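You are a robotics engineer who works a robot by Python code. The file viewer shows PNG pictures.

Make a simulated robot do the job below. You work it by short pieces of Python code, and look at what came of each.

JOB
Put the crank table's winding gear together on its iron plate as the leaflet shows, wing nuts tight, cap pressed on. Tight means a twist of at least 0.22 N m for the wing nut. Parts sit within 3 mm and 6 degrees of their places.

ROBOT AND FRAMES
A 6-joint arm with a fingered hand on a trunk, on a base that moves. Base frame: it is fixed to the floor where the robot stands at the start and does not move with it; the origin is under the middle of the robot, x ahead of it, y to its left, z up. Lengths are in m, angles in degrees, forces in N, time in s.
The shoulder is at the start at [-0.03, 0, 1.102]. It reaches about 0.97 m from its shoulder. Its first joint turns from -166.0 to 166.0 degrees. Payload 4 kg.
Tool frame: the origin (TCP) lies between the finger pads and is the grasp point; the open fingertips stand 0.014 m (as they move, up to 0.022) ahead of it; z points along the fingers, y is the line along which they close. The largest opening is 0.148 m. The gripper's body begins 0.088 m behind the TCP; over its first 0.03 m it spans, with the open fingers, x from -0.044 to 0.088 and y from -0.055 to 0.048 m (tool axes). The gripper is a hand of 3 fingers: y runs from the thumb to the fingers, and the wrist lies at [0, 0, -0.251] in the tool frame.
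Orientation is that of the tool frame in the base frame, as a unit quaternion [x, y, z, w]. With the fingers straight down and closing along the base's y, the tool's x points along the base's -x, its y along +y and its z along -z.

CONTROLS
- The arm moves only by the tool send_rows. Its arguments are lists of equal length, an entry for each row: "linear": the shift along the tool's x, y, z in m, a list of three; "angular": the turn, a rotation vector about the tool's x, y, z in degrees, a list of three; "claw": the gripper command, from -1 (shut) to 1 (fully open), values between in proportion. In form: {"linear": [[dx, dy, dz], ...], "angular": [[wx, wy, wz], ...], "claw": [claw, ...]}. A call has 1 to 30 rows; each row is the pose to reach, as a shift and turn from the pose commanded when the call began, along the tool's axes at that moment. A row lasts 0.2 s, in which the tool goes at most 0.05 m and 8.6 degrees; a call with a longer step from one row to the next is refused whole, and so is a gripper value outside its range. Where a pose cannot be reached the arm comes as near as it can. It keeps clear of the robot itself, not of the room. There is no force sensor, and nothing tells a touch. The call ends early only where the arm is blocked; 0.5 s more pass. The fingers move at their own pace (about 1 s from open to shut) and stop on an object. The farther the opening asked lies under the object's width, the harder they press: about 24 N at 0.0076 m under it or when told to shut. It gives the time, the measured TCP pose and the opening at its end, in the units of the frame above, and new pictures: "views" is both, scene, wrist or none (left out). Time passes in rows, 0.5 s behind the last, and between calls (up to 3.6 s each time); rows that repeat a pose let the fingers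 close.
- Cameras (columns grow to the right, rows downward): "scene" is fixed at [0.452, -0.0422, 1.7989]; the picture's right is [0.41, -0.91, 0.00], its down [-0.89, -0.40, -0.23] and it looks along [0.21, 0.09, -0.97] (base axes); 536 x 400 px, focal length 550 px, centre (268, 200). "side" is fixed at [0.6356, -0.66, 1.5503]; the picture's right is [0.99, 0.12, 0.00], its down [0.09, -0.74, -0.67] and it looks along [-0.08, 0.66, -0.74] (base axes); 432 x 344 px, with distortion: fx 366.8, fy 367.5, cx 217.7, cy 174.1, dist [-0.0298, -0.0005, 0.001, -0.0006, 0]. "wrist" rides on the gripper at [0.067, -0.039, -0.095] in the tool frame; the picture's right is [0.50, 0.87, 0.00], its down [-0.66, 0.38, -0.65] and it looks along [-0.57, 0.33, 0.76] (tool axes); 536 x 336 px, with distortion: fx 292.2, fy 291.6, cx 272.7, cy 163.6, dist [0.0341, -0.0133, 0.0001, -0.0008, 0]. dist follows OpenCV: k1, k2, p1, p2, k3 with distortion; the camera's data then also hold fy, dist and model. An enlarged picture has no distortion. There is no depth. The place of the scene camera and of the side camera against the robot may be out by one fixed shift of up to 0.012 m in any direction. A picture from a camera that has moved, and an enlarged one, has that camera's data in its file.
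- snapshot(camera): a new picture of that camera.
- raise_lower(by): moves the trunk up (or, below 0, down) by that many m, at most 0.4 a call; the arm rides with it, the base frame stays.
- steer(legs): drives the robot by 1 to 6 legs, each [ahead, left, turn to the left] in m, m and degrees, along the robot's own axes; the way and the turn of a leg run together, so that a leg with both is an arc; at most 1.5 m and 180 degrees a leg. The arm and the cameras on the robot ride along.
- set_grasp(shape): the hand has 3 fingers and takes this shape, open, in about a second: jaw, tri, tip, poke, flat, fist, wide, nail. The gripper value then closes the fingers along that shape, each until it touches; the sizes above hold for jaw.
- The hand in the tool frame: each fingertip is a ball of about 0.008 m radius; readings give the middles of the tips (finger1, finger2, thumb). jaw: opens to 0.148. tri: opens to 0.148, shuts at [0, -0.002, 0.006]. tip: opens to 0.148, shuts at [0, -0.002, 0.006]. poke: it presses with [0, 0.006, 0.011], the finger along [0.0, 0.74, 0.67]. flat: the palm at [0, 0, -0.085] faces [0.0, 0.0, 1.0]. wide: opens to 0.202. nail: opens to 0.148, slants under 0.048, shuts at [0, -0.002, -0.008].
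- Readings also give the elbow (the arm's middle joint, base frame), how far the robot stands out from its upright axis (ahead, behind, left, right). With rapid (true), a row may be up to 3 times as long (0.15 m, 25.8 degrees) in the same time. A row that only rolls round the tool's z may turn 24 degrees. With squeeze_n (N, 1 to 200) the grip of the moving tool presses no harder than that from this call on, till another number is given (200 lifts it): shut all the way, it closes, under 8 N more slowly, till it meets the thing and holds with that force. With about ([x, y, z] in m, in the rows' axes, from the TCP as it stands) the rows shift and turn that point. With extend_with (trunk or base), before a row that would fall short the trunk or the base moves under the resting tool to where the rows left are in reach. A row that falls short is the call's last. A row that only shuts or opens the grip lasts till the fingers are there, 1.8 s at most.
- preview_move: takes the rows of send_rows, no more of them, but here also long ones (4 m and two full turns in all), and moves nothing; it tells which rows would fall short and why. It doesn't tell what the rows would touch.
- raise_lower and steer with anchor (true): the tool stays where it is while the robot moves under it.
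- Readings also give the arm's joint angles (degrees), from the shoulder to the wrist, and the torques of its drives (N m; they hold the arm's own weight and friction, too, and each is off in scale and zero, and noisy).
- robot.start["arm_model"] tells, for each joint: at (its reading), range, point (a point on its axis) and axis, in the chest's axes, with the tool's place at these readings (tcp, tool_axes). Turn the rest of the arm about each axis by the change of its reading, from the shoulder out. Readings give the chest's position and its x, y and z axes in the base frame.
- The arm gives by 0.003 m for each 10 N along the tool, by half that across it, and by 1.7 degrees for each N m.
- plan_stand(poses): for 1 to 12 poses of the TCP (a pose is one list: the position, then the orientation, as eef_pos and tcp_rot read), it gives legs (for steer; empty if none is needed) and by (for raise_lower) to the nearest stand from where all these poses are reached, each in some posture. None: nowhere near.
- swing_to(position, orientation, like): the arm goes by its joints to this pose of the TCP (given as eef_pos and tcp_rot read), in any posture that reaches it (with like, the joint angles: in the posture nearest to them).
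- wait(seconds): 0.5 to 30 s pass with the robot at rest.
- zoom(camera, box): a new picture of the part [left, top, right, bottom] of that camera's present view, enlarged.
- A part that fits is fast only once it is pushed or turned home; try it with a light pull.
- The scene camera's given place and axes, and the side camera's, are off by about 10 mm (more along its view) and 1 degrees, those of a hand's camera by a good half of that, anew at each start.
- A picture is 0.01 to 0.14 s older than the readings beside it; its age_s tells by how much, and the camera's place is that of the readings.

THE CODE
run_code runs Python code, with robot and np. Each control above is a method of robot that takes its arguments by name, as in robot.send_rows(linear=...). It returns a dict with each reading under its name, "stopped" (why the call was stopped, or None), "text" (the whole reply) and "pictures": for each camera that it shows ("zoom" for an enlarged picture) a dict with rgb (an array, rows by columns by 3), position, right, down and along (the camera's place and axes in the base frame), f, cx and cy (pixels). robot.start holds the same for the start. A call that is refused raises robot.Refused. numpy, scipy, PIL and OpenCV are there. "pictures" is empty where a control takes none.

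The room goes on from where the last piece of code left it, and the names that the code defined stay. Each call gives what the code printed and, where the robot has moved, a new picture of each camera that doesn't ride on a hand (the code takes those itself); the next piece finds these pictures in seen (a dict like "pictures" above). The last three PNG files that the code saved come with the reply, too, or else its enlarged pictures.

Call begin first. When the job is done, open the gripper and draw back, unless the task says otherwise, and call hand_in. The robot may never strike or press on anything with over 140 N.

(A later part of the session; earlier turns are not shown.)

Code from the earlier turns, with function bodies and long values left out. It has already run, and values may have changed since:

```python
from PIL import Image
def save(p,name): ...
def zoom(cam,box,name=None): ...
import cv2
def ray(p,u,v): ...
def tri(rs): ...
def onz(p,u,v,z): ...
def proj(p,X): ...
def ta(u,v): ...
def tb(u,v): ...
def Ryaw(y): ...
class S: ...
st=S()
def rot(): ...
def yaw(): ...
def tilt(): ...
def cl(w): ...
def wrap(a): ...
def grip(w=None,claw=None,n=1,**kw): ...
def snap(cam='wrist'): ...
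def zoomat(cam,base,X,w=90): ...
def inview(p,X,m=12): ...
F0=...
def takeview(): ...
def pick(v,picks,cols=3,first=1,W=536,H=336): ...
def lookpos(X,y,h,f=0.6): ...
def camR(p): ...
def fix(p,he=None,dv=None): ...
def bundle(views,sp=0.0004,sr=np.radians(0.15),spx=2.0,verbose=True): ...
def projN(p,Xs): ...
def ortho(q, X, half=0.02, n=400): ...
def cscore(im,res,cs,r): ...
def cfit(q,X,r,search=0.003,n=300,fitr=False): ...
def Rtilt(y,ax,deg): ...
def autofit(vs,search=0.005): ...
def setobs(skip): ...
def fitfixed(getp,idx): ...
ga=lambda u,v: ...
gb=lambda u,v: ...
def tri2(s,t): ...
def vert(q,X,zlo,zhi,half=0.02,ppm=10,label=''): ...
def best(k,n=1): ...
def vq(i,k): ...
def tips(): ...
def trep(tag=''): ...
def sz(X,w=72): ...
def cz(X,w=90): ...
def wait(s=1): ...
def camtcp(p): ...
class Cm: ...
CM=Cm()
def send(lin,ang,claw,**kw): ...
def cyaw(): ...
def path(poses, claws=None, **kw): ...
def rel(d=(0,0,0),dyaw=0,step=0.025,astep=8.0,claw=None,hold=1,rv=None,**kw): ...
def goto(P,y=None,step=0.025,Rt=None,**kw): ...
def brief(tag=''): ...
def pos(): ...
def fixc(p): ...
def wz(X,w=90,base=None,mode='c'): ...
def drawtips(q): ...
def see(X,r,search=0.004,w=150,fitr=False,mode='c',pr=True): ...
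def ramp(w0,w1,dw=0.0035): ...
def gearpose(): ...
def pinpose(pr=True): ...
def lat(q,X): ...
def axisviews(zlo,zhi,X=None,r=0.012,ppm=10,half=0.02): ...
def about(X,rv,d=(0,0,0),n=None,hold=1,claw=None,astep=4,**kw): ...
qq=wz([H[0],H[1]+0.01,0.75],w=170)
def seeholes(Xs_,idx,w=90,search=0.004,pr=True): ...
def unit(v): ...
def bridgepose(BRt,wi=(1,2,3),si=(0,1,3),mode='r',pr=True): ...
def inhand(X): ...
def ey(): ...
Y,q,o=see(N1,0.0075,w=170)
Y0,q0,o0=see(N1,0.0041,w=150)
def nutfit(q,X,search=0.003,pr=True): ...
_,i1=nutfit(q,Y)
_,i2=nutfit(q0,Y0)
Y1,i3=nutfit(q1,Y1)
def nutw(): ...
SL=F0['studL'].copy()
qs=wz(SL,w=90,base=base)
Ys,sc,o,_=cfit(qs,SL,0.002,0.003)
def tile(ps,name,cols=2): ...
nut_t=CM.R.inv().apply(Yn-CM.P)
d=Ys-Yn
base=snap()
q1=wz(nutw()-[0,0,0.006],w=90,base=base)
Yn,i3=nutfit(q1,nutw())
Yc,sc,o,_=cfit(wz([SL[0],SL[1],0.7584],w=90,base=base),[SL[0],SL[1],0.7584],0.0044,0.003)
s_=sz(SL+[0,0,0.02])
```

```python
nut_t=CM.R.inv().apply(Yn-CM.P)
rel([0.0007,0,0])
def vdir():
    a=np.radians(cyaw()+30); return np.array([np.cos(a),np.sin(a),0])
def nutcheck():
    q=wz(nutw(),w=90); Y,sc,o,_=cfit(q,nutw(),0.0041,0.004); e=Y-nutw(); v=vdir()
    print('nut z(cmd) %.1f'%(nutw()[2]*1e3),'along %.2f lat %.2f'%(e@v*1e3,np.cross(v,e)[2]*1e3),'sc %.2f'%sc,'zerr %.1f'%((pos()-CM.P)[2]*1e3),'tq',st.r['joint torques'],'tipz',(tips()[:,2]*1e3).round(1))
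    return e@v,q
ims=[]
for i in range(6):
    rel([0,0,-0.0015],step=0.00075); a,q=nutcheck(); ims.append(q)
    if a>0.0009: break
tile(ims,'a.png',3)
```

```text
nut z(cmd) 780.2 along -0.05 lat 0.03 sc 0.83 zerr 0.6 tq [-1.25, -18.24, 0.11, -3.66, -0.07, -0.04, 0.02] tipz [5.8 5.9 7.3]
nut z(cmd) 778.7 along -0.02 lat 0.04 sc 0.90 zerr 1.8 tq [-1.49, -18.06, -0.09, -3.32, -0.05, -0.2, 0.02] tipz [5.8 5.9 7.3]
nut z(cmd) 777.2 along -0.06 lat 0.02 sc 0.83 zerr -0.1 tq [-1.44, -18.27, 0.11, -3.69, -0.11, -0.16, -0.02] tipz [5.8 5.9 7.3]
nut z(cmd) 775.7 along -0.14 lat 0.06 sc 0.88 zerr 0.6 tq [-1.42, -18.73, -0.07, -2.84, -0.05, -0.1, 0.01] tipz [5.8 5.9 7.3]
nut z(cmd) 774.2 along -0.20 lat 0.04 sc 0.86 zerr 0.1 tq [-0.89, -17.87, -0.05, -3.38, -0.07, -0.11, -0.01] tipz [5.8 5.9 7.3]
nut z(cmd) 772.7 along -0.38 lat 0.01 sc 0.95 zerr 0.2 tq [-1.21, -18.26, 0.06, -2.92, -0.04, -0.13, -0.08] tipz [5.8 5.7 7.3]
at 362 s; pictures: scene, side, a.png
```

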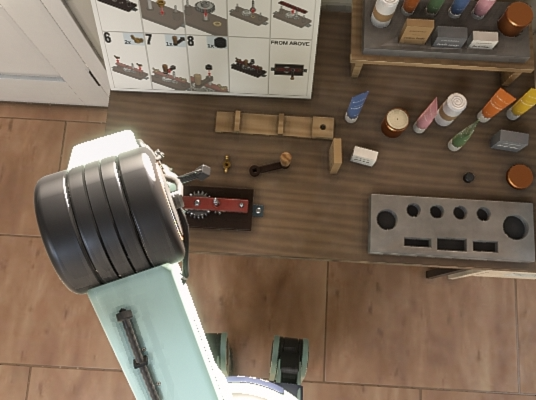

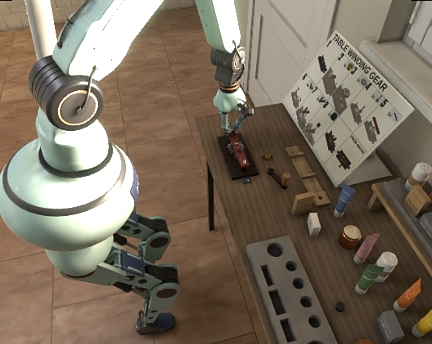

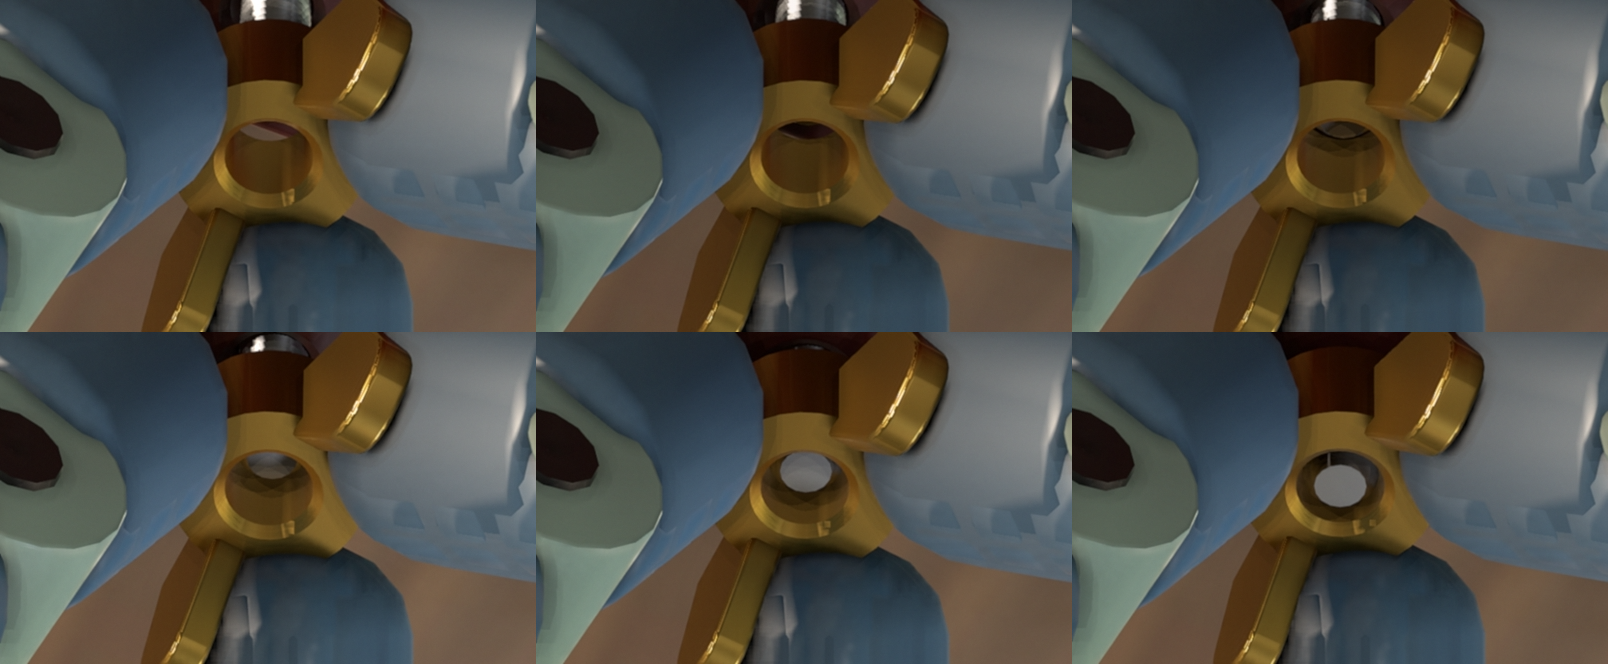

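```python
def depth(q,Xn):
    # height of hub top relative to stud tip, from parallax (both are on one axis)
    Y,sc,o,_=cfit(q,Xn,0.0041,0.003)
    Ys,s2,o2,_=cfit(q,Y,0.002,0.0035)
    v=Y[:2]-q['position'][:2]; D=np.linalg.norm(v); h=q['position'][2]-Y[2]; a=(Ys-Y)[:2]@v/D
    dz=h*a/(D+a)
    return 0.7704-dz,o2,sc,s2
ims=[]
for i in range(5):
    a,q=nutcheck() if i==0 else (rel([0,0,-0.001],step=0.0005),nutcheck())[1]
    z,o2,s1,s2=depth(q,nutw()); print('   hub top by parallax %.2f'%(z*1e3),round(s1,2),round(s2,2)); ims.append(o2)
    if a>0.0007: break
tile(ims+[q],'a.png',3)
```

```text
nut z(cmd) 772.7 along -0.38 lat 0.01 sc 0.95 zerr 0.2 tq [-1.21, -18.26, 0.06, -2.92, -0.04, -0.13, -0.08] tipz [5.8 5.7 7.3]
   hub top by parallax 771.39 0.92 1.74
nut z(cmd) 771.7 along 0.02 lat 0.02 sc 0.91 zerr 0.7 tq [-1.4, -17.25, -0.1, -3.01, 0.04, -0.02, -0.01] tipz [5.8 5.7 7.3]
   hub top by parallax 771.45 0.87 1.75
nut z(cmd) 770.7 along -0.11 lat 0.12 sc 0.89 zerr 1.3 tq [-1.26, -16.58, -0.37, -2.65, -0.13, -0.18, -0.05] tipz [6.2 5.7 7.3]
   hub top by parallax 771.50 0.86 1.74
nut z(cmd) 769.7 along 0.59 lat -0.04 sc 0.87 zerr 1.5 tq [-1.63, -16.86, 0.07, -2.66, 0.0, -0.07, -0.07] tipz [6.  5.7 7.3]
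   hub top by parallax 771.51 0.83 1.74
nut z(cmd) 768.7 along 0.80 lat -0.11 sc 0.84 zerr 2.3 tq [-1.17, -16.41, 0.02, -2.54, -0.05, -0.03, -0.05] tipz [6.  5.7 7.3]
   hub top by parallax 771.52 0.82 1.73
at 365 s; pictures: scene, side, a.png
```

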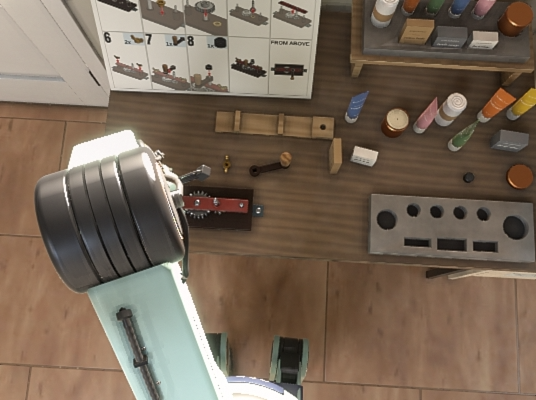

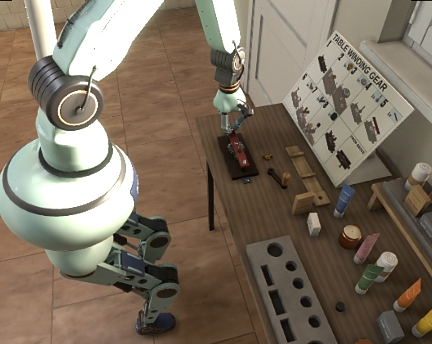

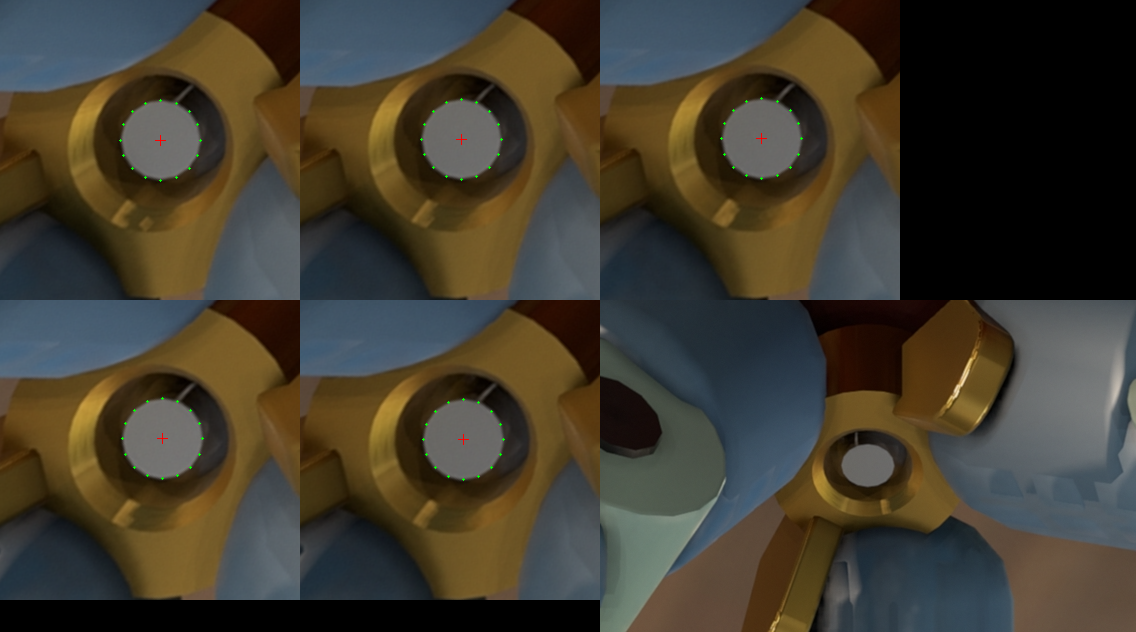

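```python
AX=nutw().copy(); print(AX)
rel([0,0,0.0012],step=0.0006)
ims=[]
for i in range(3):
    about(AX,[0,0,-45 if i<2 else -90],astep=6,d=[0,0,-0.0002]); brief()
    a,q=nutcheck(); z,o2,s1,s2=depth(q,nutw()+[0,0,0.001]); print('   hub top by parallax %.2f'%(z*1e3),round(s1,2),round(s2,2)); ims.append(q)
    if abs(st.r['joint torques'][6])>0.25: break
tile(ims,'a.png',3)
```

```text
[0.569  0.2352 0.7687]
 t 367.7 cmd [567.1 236.8 774.4] yaw 59.1 err [1.5 0.1 1.4] [ 0.1 -0.2  0. ] open 0.0092 j7 -83.7 stopped None
nut z(cmd) 769.7 along 0.63 lat 0.04 sc 0.87 zerr 1.4 tq [-1.74, -17.51, 0.09, -2.49, 0.01, -0.18, -0.03] tipz [6.2 5.4 7.3]
   hub top by parallax 771.35 0.86 1.5
 t 369.5 cmd [568.8 237.6 774.2] yaw 14.1 err [-0.1 -0.3  0.3] [-0.2 -0.2  0.2] open 0.0092 j7 -42.3 stopped None
nut z(cmd) 769.5 along 1.16 lat -0.05 sc 0.90 zerr 0.3 tq [-1.35, -16.5, -0.31, -2.92, 0.12, 0.26, 0.0] tipz [6.9 6.5 7.3]
   hub top by parallax 771.27 0.89 1.33
 t 373.1 cmd [571.4 235.3 774. ] yaw -75.9 err [-0.8  1.3  0.3] [-0.2 -0.1 -0.4] open 0.0101 j7 34.5 stopped None
nut z(cmd) 769.3 along 1.62 lat 0.16 sc 0.85 zerr 0.3 tq [-1.04, -17.36, -0.08, -2.22, -0.04, 0.17, 0.07] tipz [6.7 6.5 7.3]
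   hub top by parallax 771.02 0.88 1.29
at 373 s; pictures: scene, side, a.png
```

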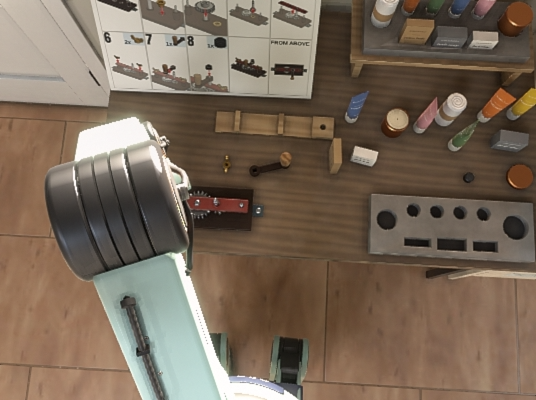

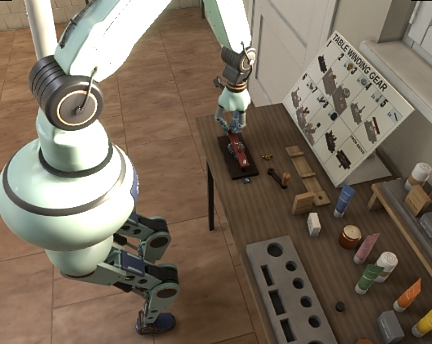

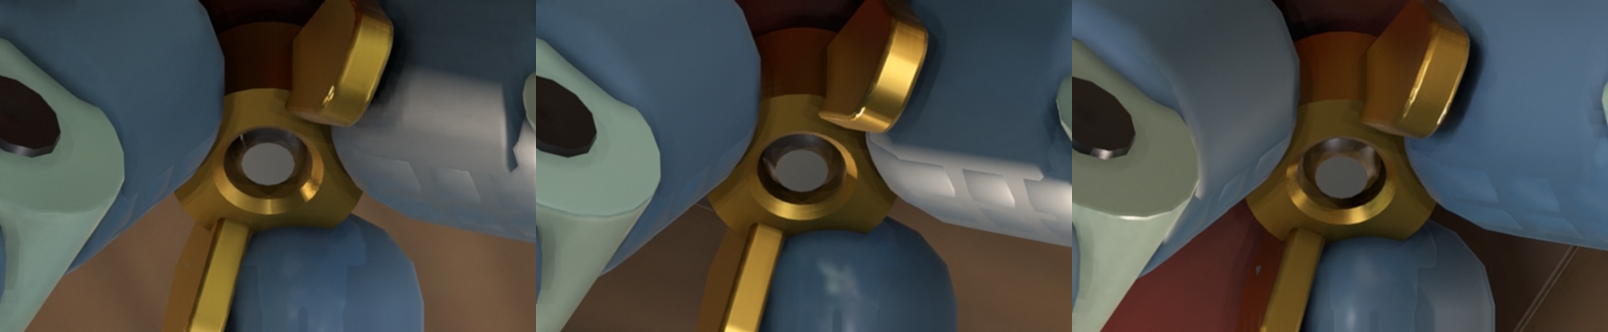

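```python
about(AX,[0,0,-120],astep=6); brief()
a,q=nutcheck(); z,o2,s1,s2=depth(q,nutw()+[0,0,0.001]); print('   hub top by parallax %.2f'%(z*1e3))
ramp(0.009,0.044); wait(0.4); trep()
def plane(q,X,az,r0=-0.022,r1=0.022,z0=-0.011,z1=0.011,ppm=14):
    U,V=np.meshgrid(np.arange(r0,r1,1e-3/ppm),np.arange(z1,z0,-1e-3/ppm)); a=np.radians(az)
    W=np.stack([X[0]+U*np.cos(a),X[1]+U*np.sin(a),X[2]+V],-1);uv=projN(q,W).astype(np.float32)
    im=cv2.remap(q['rgb'],uv[...,0],uv[...,1],cv2.INTER_CUBIC)
    for r in range(-20,21,5):
        for zz in range(-10,11,5): cv2.circle(im,(int((r-r0*1e3)*ppm),int((z1*1e3-zz)*ppm)),2,(0,255,255) if r or zz else (255,0,0),-1)
    return im
qq=wz([SL[0],SL[1],0.771],w=130)
tile([plane(vq(8,'nut2'),F0['nut2'],21.1),plane(vq(1,'nut2'),F0['nut2'],21.1),qq,sz(SL+[0,0,0.025])],'a.png',2)
```

```text
t 377.4 cmd [567.9 232.9 774. ] yaw 164.1 err [-0.2 -0.5  0. ] [ 0.2 -0.  -0.3] open 0.0084 j7 151.9 stopped None
nut z(cmd) 769.3 along 1.07 lat 0.03 sc 1.28 zerr 0.0 tq [-1.17, -15.98, -0.39, -1.54, 0.14, 0.3, 0.0] tipz [6.7 6.5 7.3]
   hub top by parallax 770.49
Traceback (most recent call last):
  File "code76", line 4, in <module>
    ramp(0.009,0.044); wait(0.4); trep()
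                       ~~~~^^^^^
  File "code23", line 2, in wait
    def wait(s=1): st.r=robot.wait(seconds=s); return st.r
                        ~~~~~~~~~~^^^^^^^^^^^
Refused: 0.4 is not a number from 0.5 to 30
at 380 s; pictures: scene, side, 956_zoom.png
```

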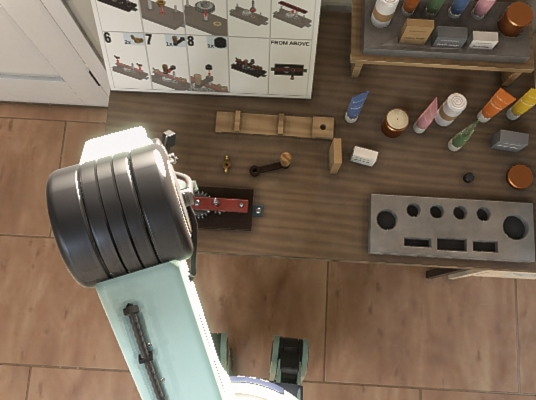

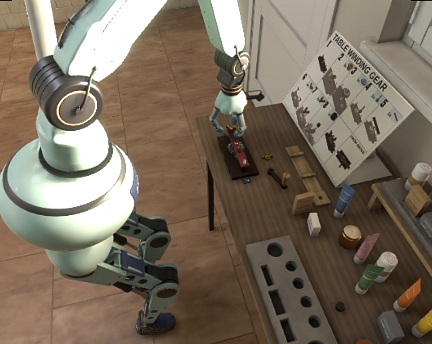

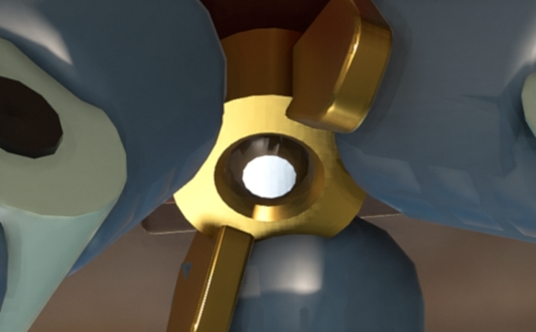

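```python
wait(0.5); trep()
def plane(q,X,az,r0=-0.022,r1=0.022,z0=-0.011,z1=0.011,ppm=14):
    U,V=np.meshgrid(np.arange(r0,r1,1e-3/ppm),np.arange(z1,z0,-1e-3/ppm)); a=np.radians(az)
    W=np.stack([X[0]+U*np.cos(a),X[1]+U*np.sin(a),X[2]+V],-1);uv=projN(q,W).astype(np.float32)
    im=cv2.remap(q['rgb'],uv[...,0],uv[...,1],cv2.INTER_CUBIC)
    for r in range(-20,21,5):
        for zz in range(-10,11,5): cv2.circle(im,(int((r-r0*1e3)*ppm),int((z1*1e3-zz)*ppm)),2,(0,255,255) if r or zz else (255,0,0),-1)
    return im
qq=wz([SL[0],SL[1],0.771],w=130)
tile([plane(vq(8,'nut2'),F0['nut2'],21.1),plane(vq(1,'nut2'),F0['nut2'],21.1),qq,sz(SL+[0,0,0.025])],'a.png',2)
```

```text
open 0.045 r [30.1 29.9 30.1] az [ 31. 149. -90.] z [5.8 5.8 6.4]
at 381 s; pictures: scene, side, a.png
```

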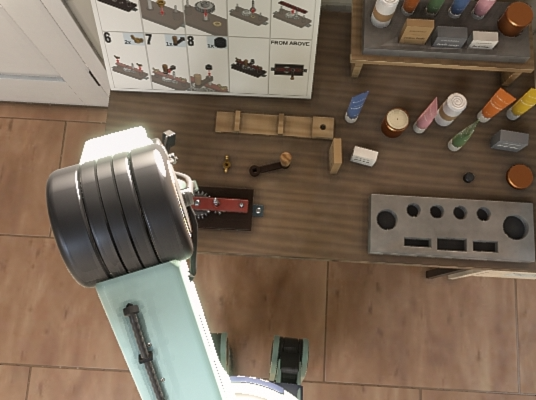

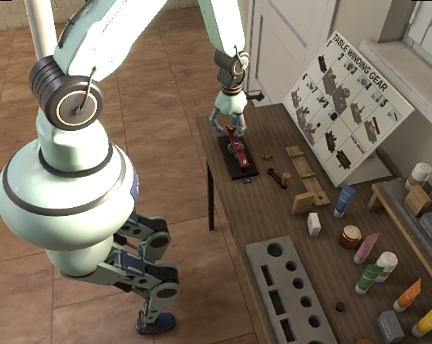

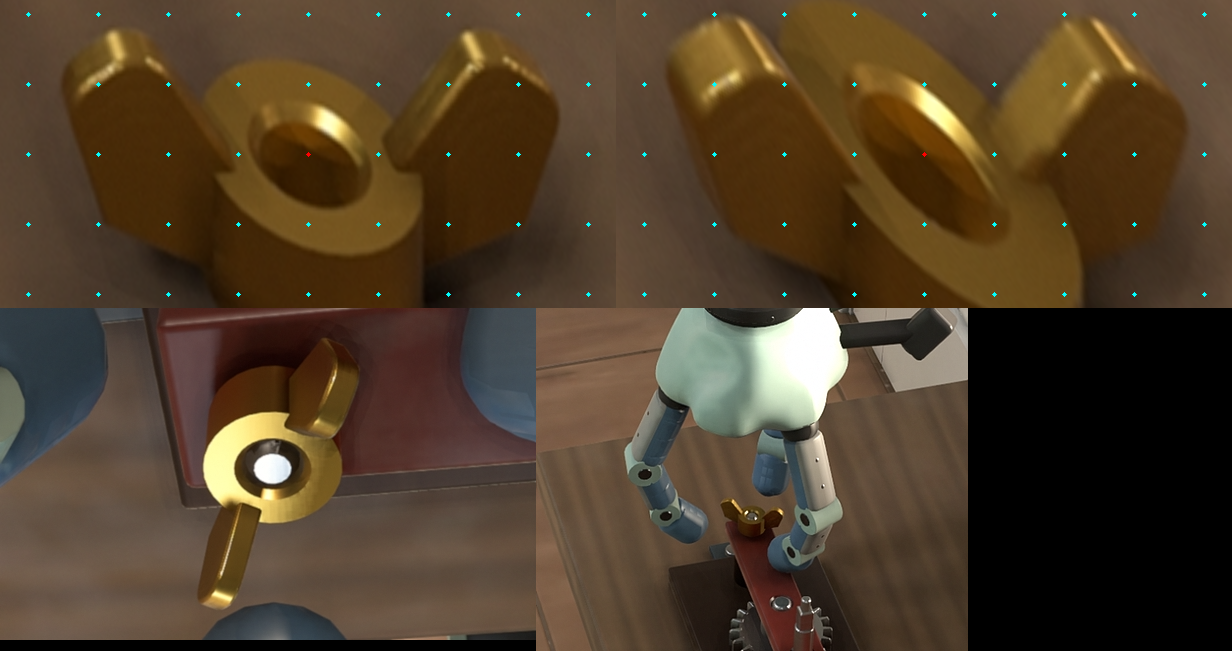

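```python
WO=np.array([(6,0),(12,7),(14,7.6),(17,6),(17.7,3.5),(15,-4.3),(7,-7)])/1e3
def wingpolys(q,X,az):
    out=[]
    for s in (0,180):
        a=np.radians(az+s);u=np.array([np.cos(a),np.sin(a),0]);n=np.array([-u[1],u[0],0])
        P=np.array([X+r*u+[0,0,z]+t*n for r,z in WO for t in (-0.0013,0.0013)])
        out.append(cv2.convexHull(projN(q,P).astype(np.float32)).astype(np.int32))
    return out
def wingangle(q,X):
    hsv=cv2.cvtColor(q['rgb'],cv2.COLOR_RGB2HSV).astype(float);h=hsv[...,0]*2
    m=((h>22)&(h<65)&((hsv[...,1]>160)|((hsv[...,2]>190)&(hsv[...,1]>70)))).astype(np.float32)*2-1
    th=np.linspace(0,2*np.pi,24);hub=np.array([X+[0.0078*np.cos(t),0.0078*np.sin(t),z] for t in th for z in (0,-0.009)])
    cv2.fillConvexPoly(m,cv2.convexHull(projN(q,hub).astype(np.float32)).astype(np.int32),0)
    def sc(az):
        M=np.zeros(m.shape,np.uint8)
        for p in wingpolys(q,X,az): cv2.fillConvexPoly(M,p,1)
        return (m*M).sum()/max(M.sum(),1)**0.5
    azs=np.arange(0,180,3.);a=azs[np.argmax([sc(a) for a in azs])];azs=a+np.arange(-3,3.1,0.5);s=[sc(a) for a in azs];a=azs[np.argmax(s)]
    im=q['rgb'].copy();cv2.polylines(im,wingpolys(q,X,a),True,(0,255,0),1)
    return a%180,max(s),im
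def nutstate(S,zt,pr=True):
    X=np.array([S[0],S[1],zt]);base=snap();q=wz(X,w=130,base=base);Y,sc,o,_=cfit(q,X,0.0075,0.003)
    az,s,im=wingangle(q,Y);q2=wz(Y,w=90,base=base);Ys,s2,o2,_=cfit(q2,Y,0.002,0.0035);Y2,s1,_,_=cfit(q2,Y,0.0075,0.001)
    v=Y2[:2]-q2['position'][:2];D=np.linalg.norm(v);h=q2['position'][2]-Y2[2];a=(Ys-Y2)[:2]@v/D;z=0.7704-h*a/(D+a)
    if pr: print('nut',(Y*1e3).round(1),'sc %.2f'%sc,'wings %.1f (%.0f)'%(az,s),'hub top %.2f'%(z*1e3),round(s2,2))
    return Y,az,z,im
goto([SL[0],SL[1],0.7745],cyaw()); brief()
Y,az,z,im=nutstate(SL,0.7705)
def envelope(az):
    s_=sz(CM.P+[0,0,0.03],w=80); ppm=6
    U,V=np.meshgrid(np.arange(-0.01,0.08,1e-3/ppm),np.arange(0.07,-0.025,-1e-3/ppm)); a=np.radians(az);X=CM.P
    W=np.stack([X[0]+U*np.cos(a),X[1]+U*np.sin(a),X[2]+V],-1);uv=projN(s_,W).astype(np.float32)
    im=cv2.remap(s_['rgb'],uv[...,0],uv[...,1],cv2.INTER_CUBIC)
    for r in range(0,80,10):
        for zz in range(-20,70,10):
            cv2.circle(im,(int((r+10)*ppm),int((70-zz)*ppm)),2,(0,255,255) if r or zz else (255,0,0),-1)
            if r==0: cv2.putText(im,str(zz),(5,int((70-zz)*ppm)),0,0.4,(0,255,0))
        cv2.putText(im,str(r),(int((r+10)*ppm),12),0,0.4,(0,255,0))
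    return im
e1=envelope(cyaw()+30)
rel(dyaw=150,astep=12); rel(dyaw=150,astep=12); brief()
Y,az,z,im2=nutstate(SL,0.7705)
tile([im,im2,e1],'a.png',3)
```

```text
t 381.0 cmd [569.  234.8 774.5] yaw 164.1 err [-1.5  1.2 -0.1] [ 0.2 -0.  -0.1] open 0.045 j7 158.5 stopped None
nut [569.1 233.6 770.5] sc 1.18 wings 171.0 (40) hub top 770.43 1.57
 t 386.9 cmd [569.  234.8 774.5] yaw 104.1 err [-0.6  0.2 -0.3] [ 0.  -0.3  0. ] open 0.045 j7 -140.7 stopped None
nut [569.1 234.8 770.5] sc 1.03 wings 169.5 (25) hub top 770.43 1.58
at 387 s; pictures: scene, side, a.png
```

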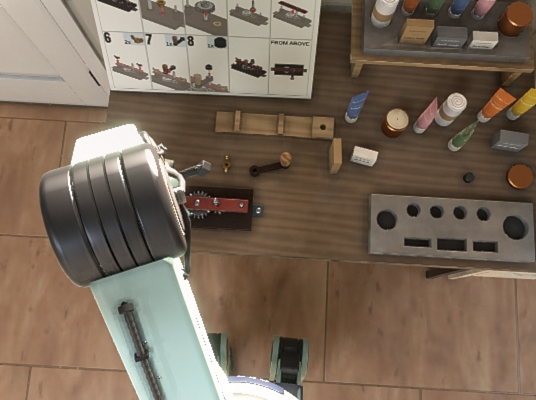

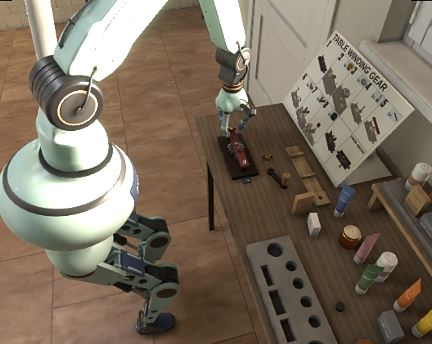

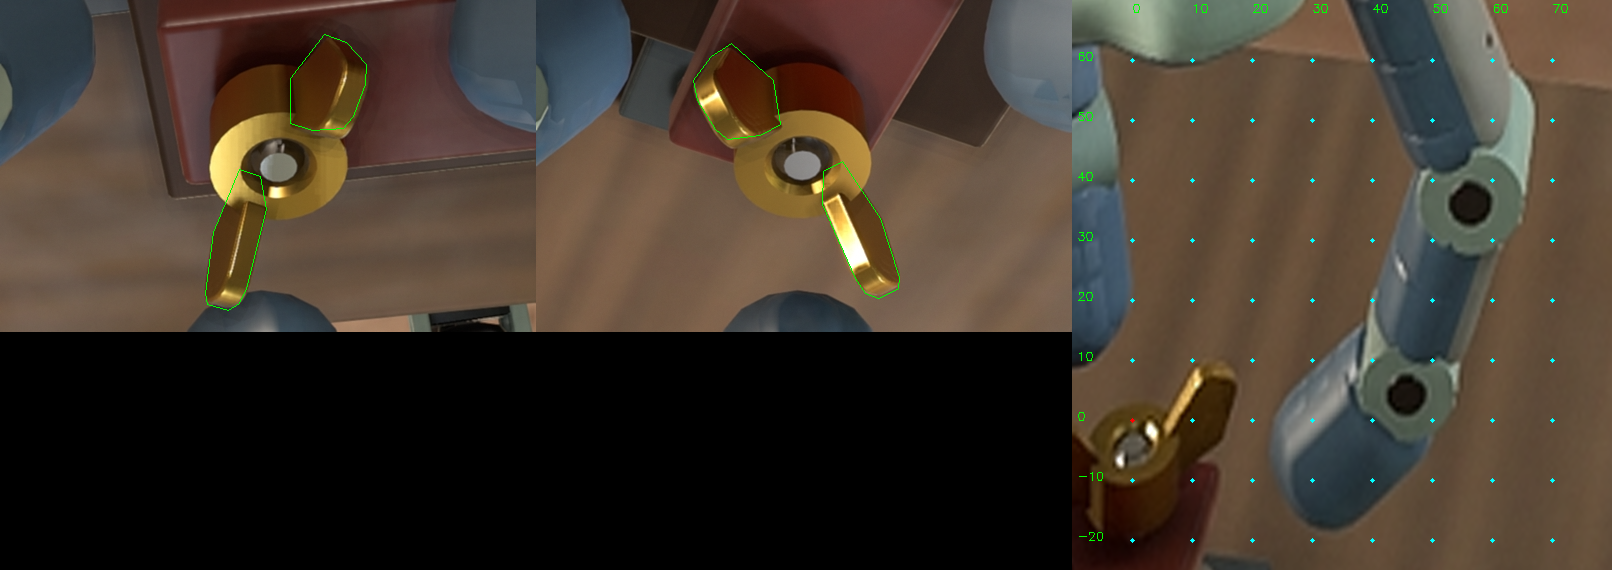

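```python
def tq(): return st.r['joint torques'][6]
def stroke(S,ztop,az,ang,sq=3.5,start=110,zc=None):
    # start: wanted yaw of the hand at the grip (nearest one that suits the wings)
    y=start+((az-start+30)%60-30)
    zc=max(ztop+0.0038,0.7728) if zc is None else zc
    dy=(y-cyaw())%360
    if st.r['joint angles'][6]-dy<-168: dy-=360
    d=np.array([S[0],S[1],zc])-CM.P
    if abs(dy)>160: rel(d/2,dy/2,astep=15,hold=0); rel(d/2,dy/2,astep=15)
    else: rel(d,dy,astep=15)
    grip(claw=-1,squeeze_n=sq,n=1); wait(0.8); trep('grip')
    n=int(np.ceil(ang/100)); T=[]
    for i in range(n):
        rel([0,0,-ang/n/360*0.001 if zc>0.7735 else 0],-ang/n,astep=8); T.append(tq())
        if abs(T[-1])>0.2: break
    trep('end'); print('torques',T); brief()
ims=[]
for k in range(2):
    stroke(SL,z,az,300)
    ramp(0.009,0.044); wait(0.5)
    Y,az,z,im=nutstate(SL,z-0.0008); ims.append(im)
tile(ims,'a.png',2)
```

```text
grip open 0.0059 r [15.  12.3 12.3] az [ 34. 153. -90.] z [6.1 6.1 6.7]
end open 0.0064 r [14.  12.3 10.8] az [ 33. 153. -93.] z [6.3 6.1 6.8]
torques [0.01, -0.02, 0.07]
 t 398.9 cmd [569.  234.8 773.4] yaw 169.5 err [-1.6  1.3 -1. ] [ 0.4  0.1 -0.2] open 0.0064 j7 152.9 stopped None
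nut [569.2 235.  769.6] sc 1.37 wings 49.5 (29) hub top 769.62 1.7
grip open 0.0144 r [13.7 13.6 15.6] az [ 25. 151. -90.] z [4.9 6.3 5.3]
end open 0.013 r [14.9 12.7 13.5] az [ 25. 154. -91.] z [6.2 5.4 5.7]
torques [0.05, -0.02, 0.03]
 t 419.7 cmd [569.  234.8 773.4] yaw 169.5 err [ 0.6  0.3 -1.4] [ 0.1 -0.  -0.2] open 0.013 j7 153.5 stopped None
nut [568.6 234.6 768.8] sc 1.29 wings 113.0 (93) hub top 768.74 1.54
at 424 s; pictures: scene, side, a.png
```

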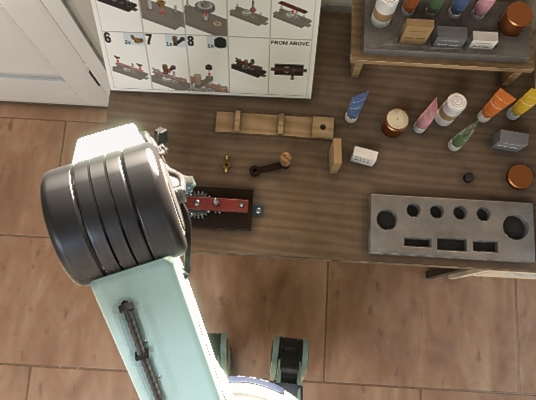

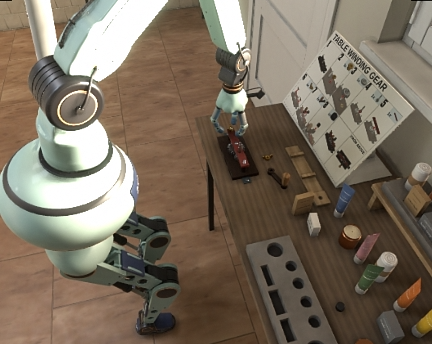

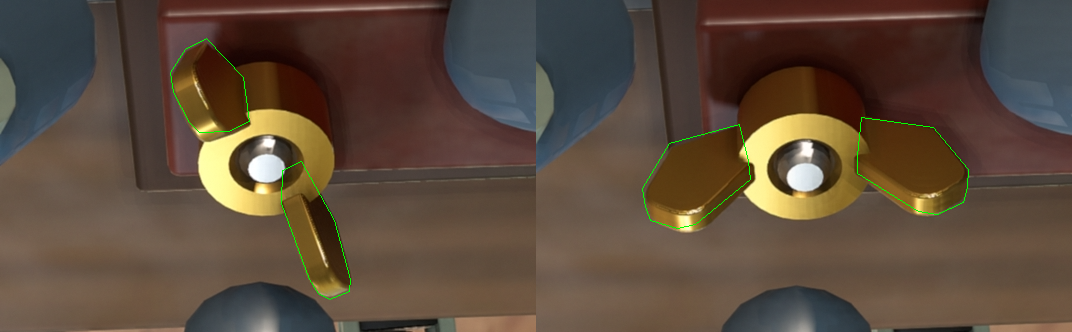

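```python
stroke(SL,z,az,300)
ramp(0.009,0.044); wait(0.5)
Y,az,z,im=nutstate(SL,z-0.0008); ims=[im]
stroke(SL,z,az,90,sq=6)
def wingnow(S,zt):
    X=np.array([S[0],S[1],zt]);q=wz(X,w=130);Y,sc,o,_=cfit(q,X,0.0041,0.003);a,s,im=wingangle(q,Y);return a,im,q
for i in range(10):
    a,im,q=wingnow(SL,0.7675); lag=(a-cyaw()+30)%60-30
    print('yaw %.1f wings %.1f lag %.1f'%(cyaw(),a,lag),'tq',tq(),'yawerr %.2f'%(rot()*CM.R.inv()).as_rotvec(degrees=True)[2]); 
    if i==0: lag0=lag
    if lag-lag0>7 or abs(tq())>0.2: break
    rel(dyaw=-12,astep=4)
trep(); tile(ims+[im],'a.png',2)
```

```text
grip open 0.0115 r [15.3 12.2 15.9] az [ 59. 150. -89.] z [8.  4.7 5.6]
end open 0.0105 r [14.3 13.9 13. ] az [ -6. 123. -89.] z [6.9 4.8 5.4]
torques [0.03, 0.1, 0.03]
 t 440.7 cmd [569.  234.8 772.8] yaw 173.0 err [ 1.9 -0.3 -0.4] [ 0.2 -0.4  0.2] open 0.0105 j7 149.6 stopped None
nut [569.3 234.9 767.9] sc 1.56 wings 22.0 (-2) hub top 767.99 1.49
grip open 0.0092 r [13.5 13.4 13.8] az [ 29. 149. -89.] z [5.3 6.1 7. ]
end open 0.0086 r [14.5 12.1 10.6] az [ 12. 150. -90.] z [5.8 3.7 6.1]
torques [-0.02]
 t 454.0 cmd [569.  234.8 772.8] yaw -8.0 err [ 0.2 -1.8  1.3] [-0.1 -0.4 -0. ] open 0.0086 j7 -27.9 stopped None
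yaw -8.0 wings 28.0 lag -24.0 tq -0.02 yawerr -0.02
yaw -20.0 wings 15.0 lag -25.0 tq -0.07 yawerr -0.15
yaw -32.0 wings 2.5 lag -25.5 tq 0.06 yawerr -0.16
yaw -44.0 wings 171.0 lag -25.0 tq 0.05 yawerr -0.05
yaw -56.0 wings 160.0 lag -24.0 tq 0.0 yawerr -0.21
yaw -68.0 wings 148.0 lag -24.0 tq 0.02 yawerr 0.27
yaw -80.0 wings 135.5 lag -24.5 tq 0.06 yawerr 0.30
yaw -92.0 wings 125.5 lag -22.5 tq 0.03 yawerr -0.11
yaw -104.0 wings 113.0 lag -23.0 tq 0.05 yawerr -0.13
yaw -116.0 wings 100.0 lag -24.0 tq 0.05 yawerr -0.09
 open 0.0092 r [14.1 10.8 10.2] az [ 11. 154. -92.] z [5.1 3.5 6.5]
at 463 s; pictures: scene, side, a.png
```

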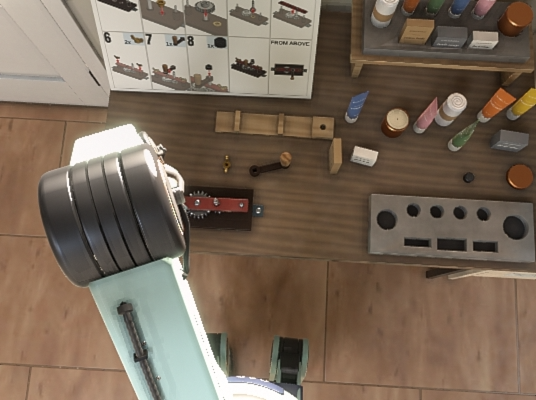

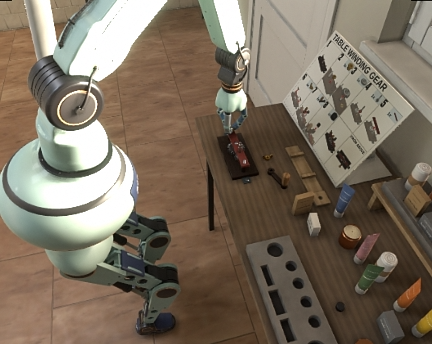

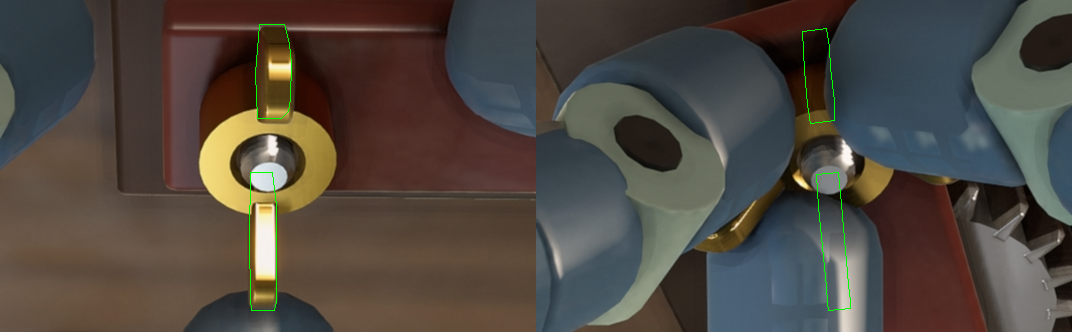

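```python
brief(); ramp(0.009,0.044); wait(0.7); trep()
Y,az,z,im=nutstate(SL,0.7675)
q=wz([SL[0],SL[1],0.765],w=90); s_=sz(SL)
tile([im,vert(q,Y,0.745,0.78),vert(s_,SL,0.745,0.78),s_],'a.png',4)
```

```text
t 463.3 cmd [569.  234.8 772.8] yaw -128.0 err [-2.7 -0.3 -0.8] [-0.2  0.2 -0. ] open 0.0092 j7 91.2 stopped None
 open 0.0428 r [29.6 30.3 30.8] az [ 30. 151. -91.] z [6.1 6.2 5.9]
nut [569.5 234.5 767.5] sc 1.21 wings 14.5 (76) hub top 767.48 0.94
at 467 s; pictures: scene, side, a.png
```

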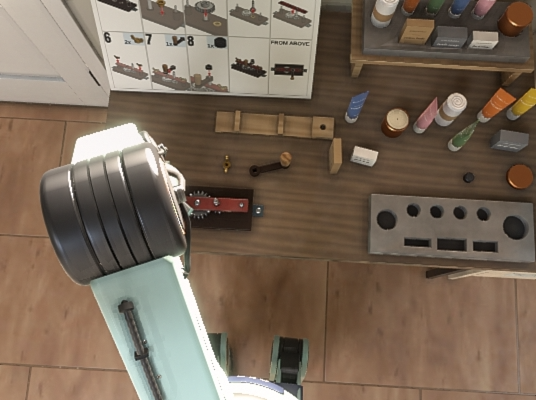

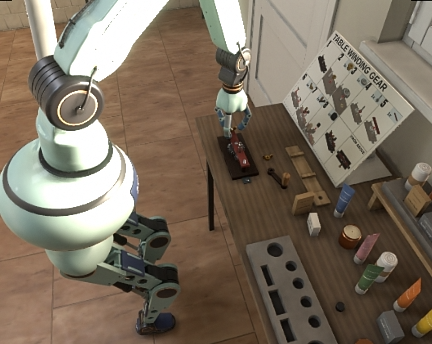

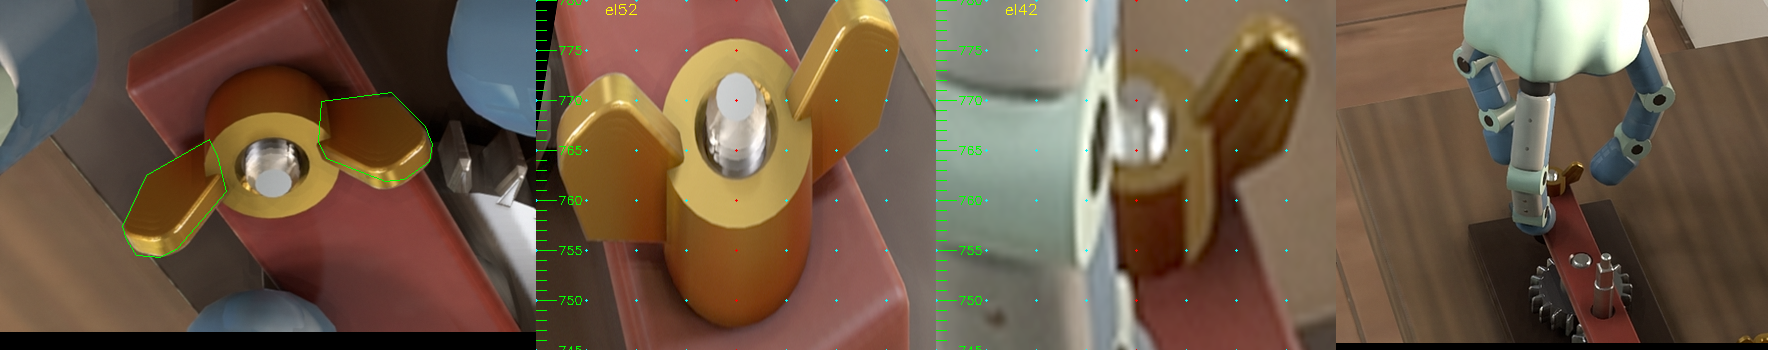

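```python
def wingangle(q,X,prior=None,rng=40):
    hsv=cv2.cvtColor(q['rgb'],cv2.COLOR_RGB2HSV).astype(float);h=hsv[...,0]*2
    brass=((h>22)&(h<65)&((hsv[...,1]>160)|((hsv[...,2]>190)&(hsv[...,1]>70))))|(hsv[...,2]>245)
    finger=(h>90)&(h<260)&(hsv[...,2]<=245)
    m=np.where(brass,1.0,np.where(finger,-0.1,-1.0)).astype(np.float32)
    th=np.linspace(0,2*np.pi,24);hub=np.array([X+[0.0078*np.cos(t),0.0078*np.sin(t),z] for t in th for z in (0,-0.009)])
    cv2.fillConvexPoly(m,cv2.convexHull(projN(q,hub).astype(np.float32)).astype(np.int32),0)
    def sc(az):
        M=np.zeros(m.shape,np.uint8)
        for p in wingpolys(q,X,az): cv2.fillConvexPoly(M,p,1)
        return (m*M).sum()/max(M.sum(),1)**0.5
    azs=np.arange(0,180,3.) if prior is None else prior+np.arange(-rng,rng+1,3.)
    a=azs[np.argmax([sc(a) for a in azs])];azs=a+np.arange(-3,3.1,0.5);s=[sc(a) for a in azs];a=azs[np.argmax(s)]
    im=q['rgb'].copy();cv2.polylines(im,wingpolys(q,X,a),True,(0,255,0),1)
    return (a%180 if prior is None else a),max(s),im
goto([SL[0],SL[1],0.7738],14.5,astep=12); brief()
Y,az,z,im=nutstate(SL,0.7675); ims=[im]
grip(claw=-1,squeeze_n=4,n=1); wait(0.8); trep('grip')
grip(claw=-1,squeeze_n=12,n=2); wait(0.5); trep('firm')
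def tstep(S,dy,prior):
    if dy: rel(dyaw=dy,astep=3)
    X=np.array([S[0],S[1],0.7674]);q=wz(X,w=130);Y,sc,o,_=cfit(q,X,0.0041,0.003);a,s,im=wingangle(q,Y,prior,20)
    t=tips()
    print('yaw %.1f wings %.1f (%.0f)'%(cyaw(),a,s),'tq',tq(),'yawerr %.2f'%(rot()*CM.R.inv()).as_rotvec(degrees=True)[2],'r',(np.linalg.norm(t[:,:2],axis=1)*1e3).round(1),'az',np.degrees(np.arctan2(t[:,1],t[:,0])).round(0),'z',(t[:,2]*1e3).round(1))
    return a,im
a,im=tstep(SL,0,az); ims.append(im)
for i in range(7):
    a,im=tstep(SL,-6,a-3); ims.append(im)
    if abs(tq())>0.35 or a-cyaw()>30: break
tile(ims,'a.png',3)
```

```text
t 469.9 cmd [569.  234.8 773.8] yaw 14.5 err [-1.3 -0.  -1.5] [-0.   0.1 -0.1] open 0.0428 j7 -51.8 stopped None
nut [569.8 235.6 767.5] sc 0.85 wings 14.0 (34) hub top 767.44 0.82
grip open 0.0128 r [13.7 13.4 12.5] az [ 35. 147. -89.] z [4.9 5.7 4.4]
firm open 0.0111 r [12.3 11.8 11.8] az [ 38. 146. -89.] z [5.7 5.3 4.9]
yaw 14.5 wings 13.5 (15) tq -0.02 yawerr -0.36 r [12.3 11.8 11.8] az [ 38. 146. -89.] z [5.7 5.3 4.9]
yaw 8.5 wings 12.0 (7) tq 0.05 yawerr 0.10 r [11.6 11.8 11.8] az [ 27. 146. -89.] z [4.7 5.3 4.9]
yaw 2.5 wings 6.0 (7) tq 0.02 yawerr 0.14 r [11.6 11.8 11.8] az [ 27. 146. -89.] z [4.7 5.3 4.9]
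yaw -3.5 wings -1.0 (-6) tq -0.07 yawerr 0.06 r [10.8 11.8 11.8] az [ 38. 146. -89.] z [5.5 5.3 4.9]
yaw -9.5 wings -7.5 (-4) tq 0.02 yawerr -0.02 r [11.5 11.7 11.8] az [ 35. 147. -89.] z [5.2 5.5 4.9]
yaw -15.5 wings -12.0 (-2) tq -0.03 yawerr -0.13 r [11.5 13.1 11.8] az [ 35. 143. -89.] z [5.2 6.  4.9]
yaw -21.5 wings -15.5 (-6) tq 0.08 yawerr -0.06 r [11.5 12.6 11.8] az [ 35. 142. -89.] z [5.2 5.6 4.9]
yaw -27.5 wings -21.0 (-7) tq 0.02 yawerr -0.04 r [11.5 12.6 11.8] az [ 35. 142. -89.] z [5.2 6.  4.9]
at 479 s; pictures: scene, side, a.png
```

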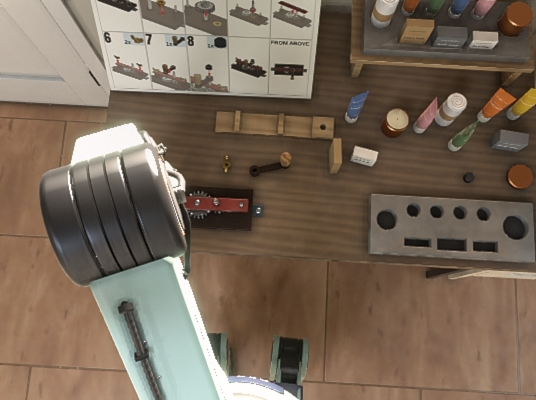

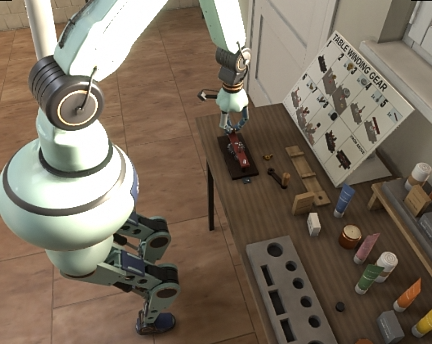

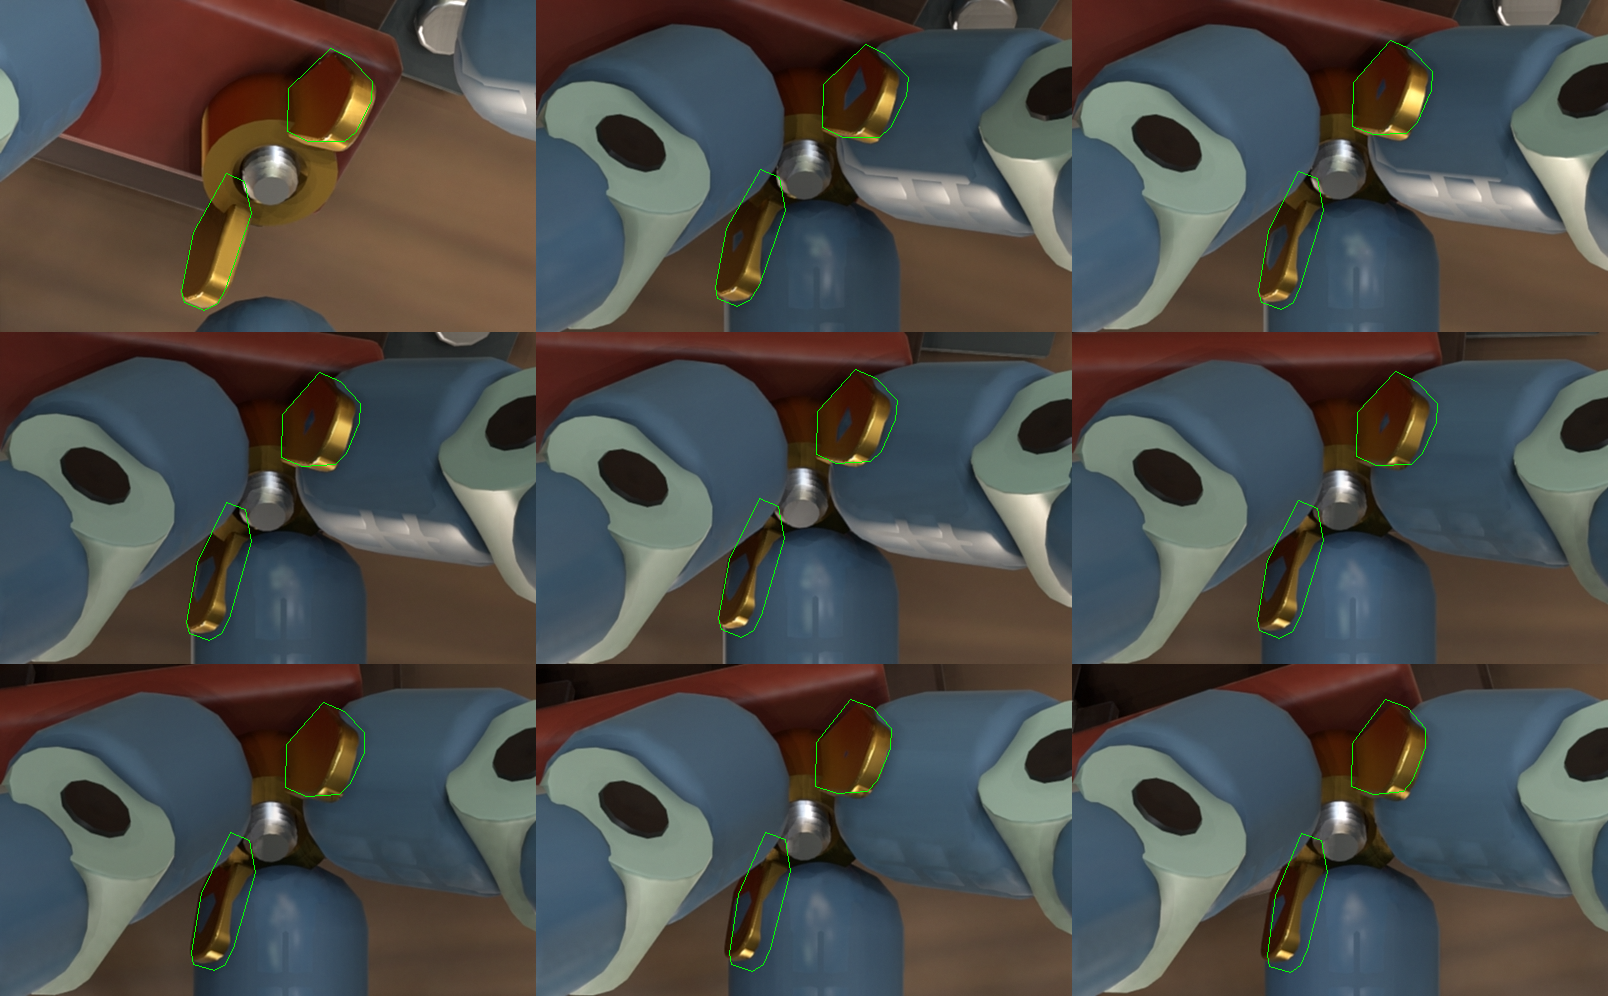

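```python
ims=[]
for i in range(12):
    a,im=tstep(SL,-8,cyaw()-8+4); ims.append(im)
    if abs(tq())>0.25 or a-cyaw()>20: break
tile(ims[-6:],'a.png',3); brief()
```

```text
yaw -35.5 wings -29.0 (-7) tq -0.05 yawerr -0.03 r [11.5 13.1 11.8] az [ 35. 140. -89.] z [5.2 5.3 4.9]
yaw -43.5 wings -37.0 (1) tq 0.01 yawerr -0.04 r [11.5 13.1 11.8] az [ 35. 140. -89.] z [5.2 5.3 4.9]
yaw -51.5 wings -45.0 (3) tq -0.09 yawerr -0.30 r [11.5 13.1 11.8] az [ 35. 140. -89.] z [5.2 5.3 4.9]
yaw -59.5 wings -52.5 (2) tq -0.04 yawerr 0.01 r [11.5 13.1 11.8] az [ 35. 140. -89.] z [5.2 5.3 4.9]
yaw -67.5 wings -60.0 (4) tq 0.01 yawerr 0.09 r [11.5 13.1 11.8] az [ 35. 140. -89.] z [5.2 5.3 4.9]
yaw -75.5 wings -68.5 (4) tq 0.02 yawerr 0.13 r [11.5 13.1 11.8] az [ 35. 140. -89.] z [5.2 5.3 4.9]
yaw -83.5 wings -79.0 (7) tq 0.04 yawerr -0.01 r [11.5 13.1 11.8] az [ 35. 140. -89.] z [5.2 5.3 4.9]
yaw -91.5 wings -86.0 (4) tq 0.03 yawerr 0.04 r [11.5 13.1 11.8] az [ 35. 140. -89.] z [5.2 5.3 4.9]
yaw -99.5 wings -94.0 (11) tq -0.06 yawerr 0.01 r [11.5 13.1 11.8] az [ 35. 140. -89.] z [5.2 5.3 4.9]
yaw -107.5 wings -101.5 (14) tq 0.04 yawerr 0.09 r [11.5 13.1 11.8] az [ 35. 140. -89.] z [5.2 5.3 4.9]
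yaw -115.5 wings -108.0 (11) tq 0.02 yawerr 0.08 r [11.5 13.1 11.8] az [ 35. 140. -89.] z [5.2 5.3 4.9]
yaw -123.5 wings -114.0 (10) tq 0.01 yawerr 0.12 r [11.6 11.8 11.8] az [ 29. 137. -89.] z [5.1 5.3 4.9]
 t 490.6 cmd [569.  234.8 773.8] yaw -123.5 err [ 0.  -0.1  0.6] [0.3 0.  0.1] open 0.0121 j7 85.8 stopped None
at 491 s; pictures: scene, side, a.png
```

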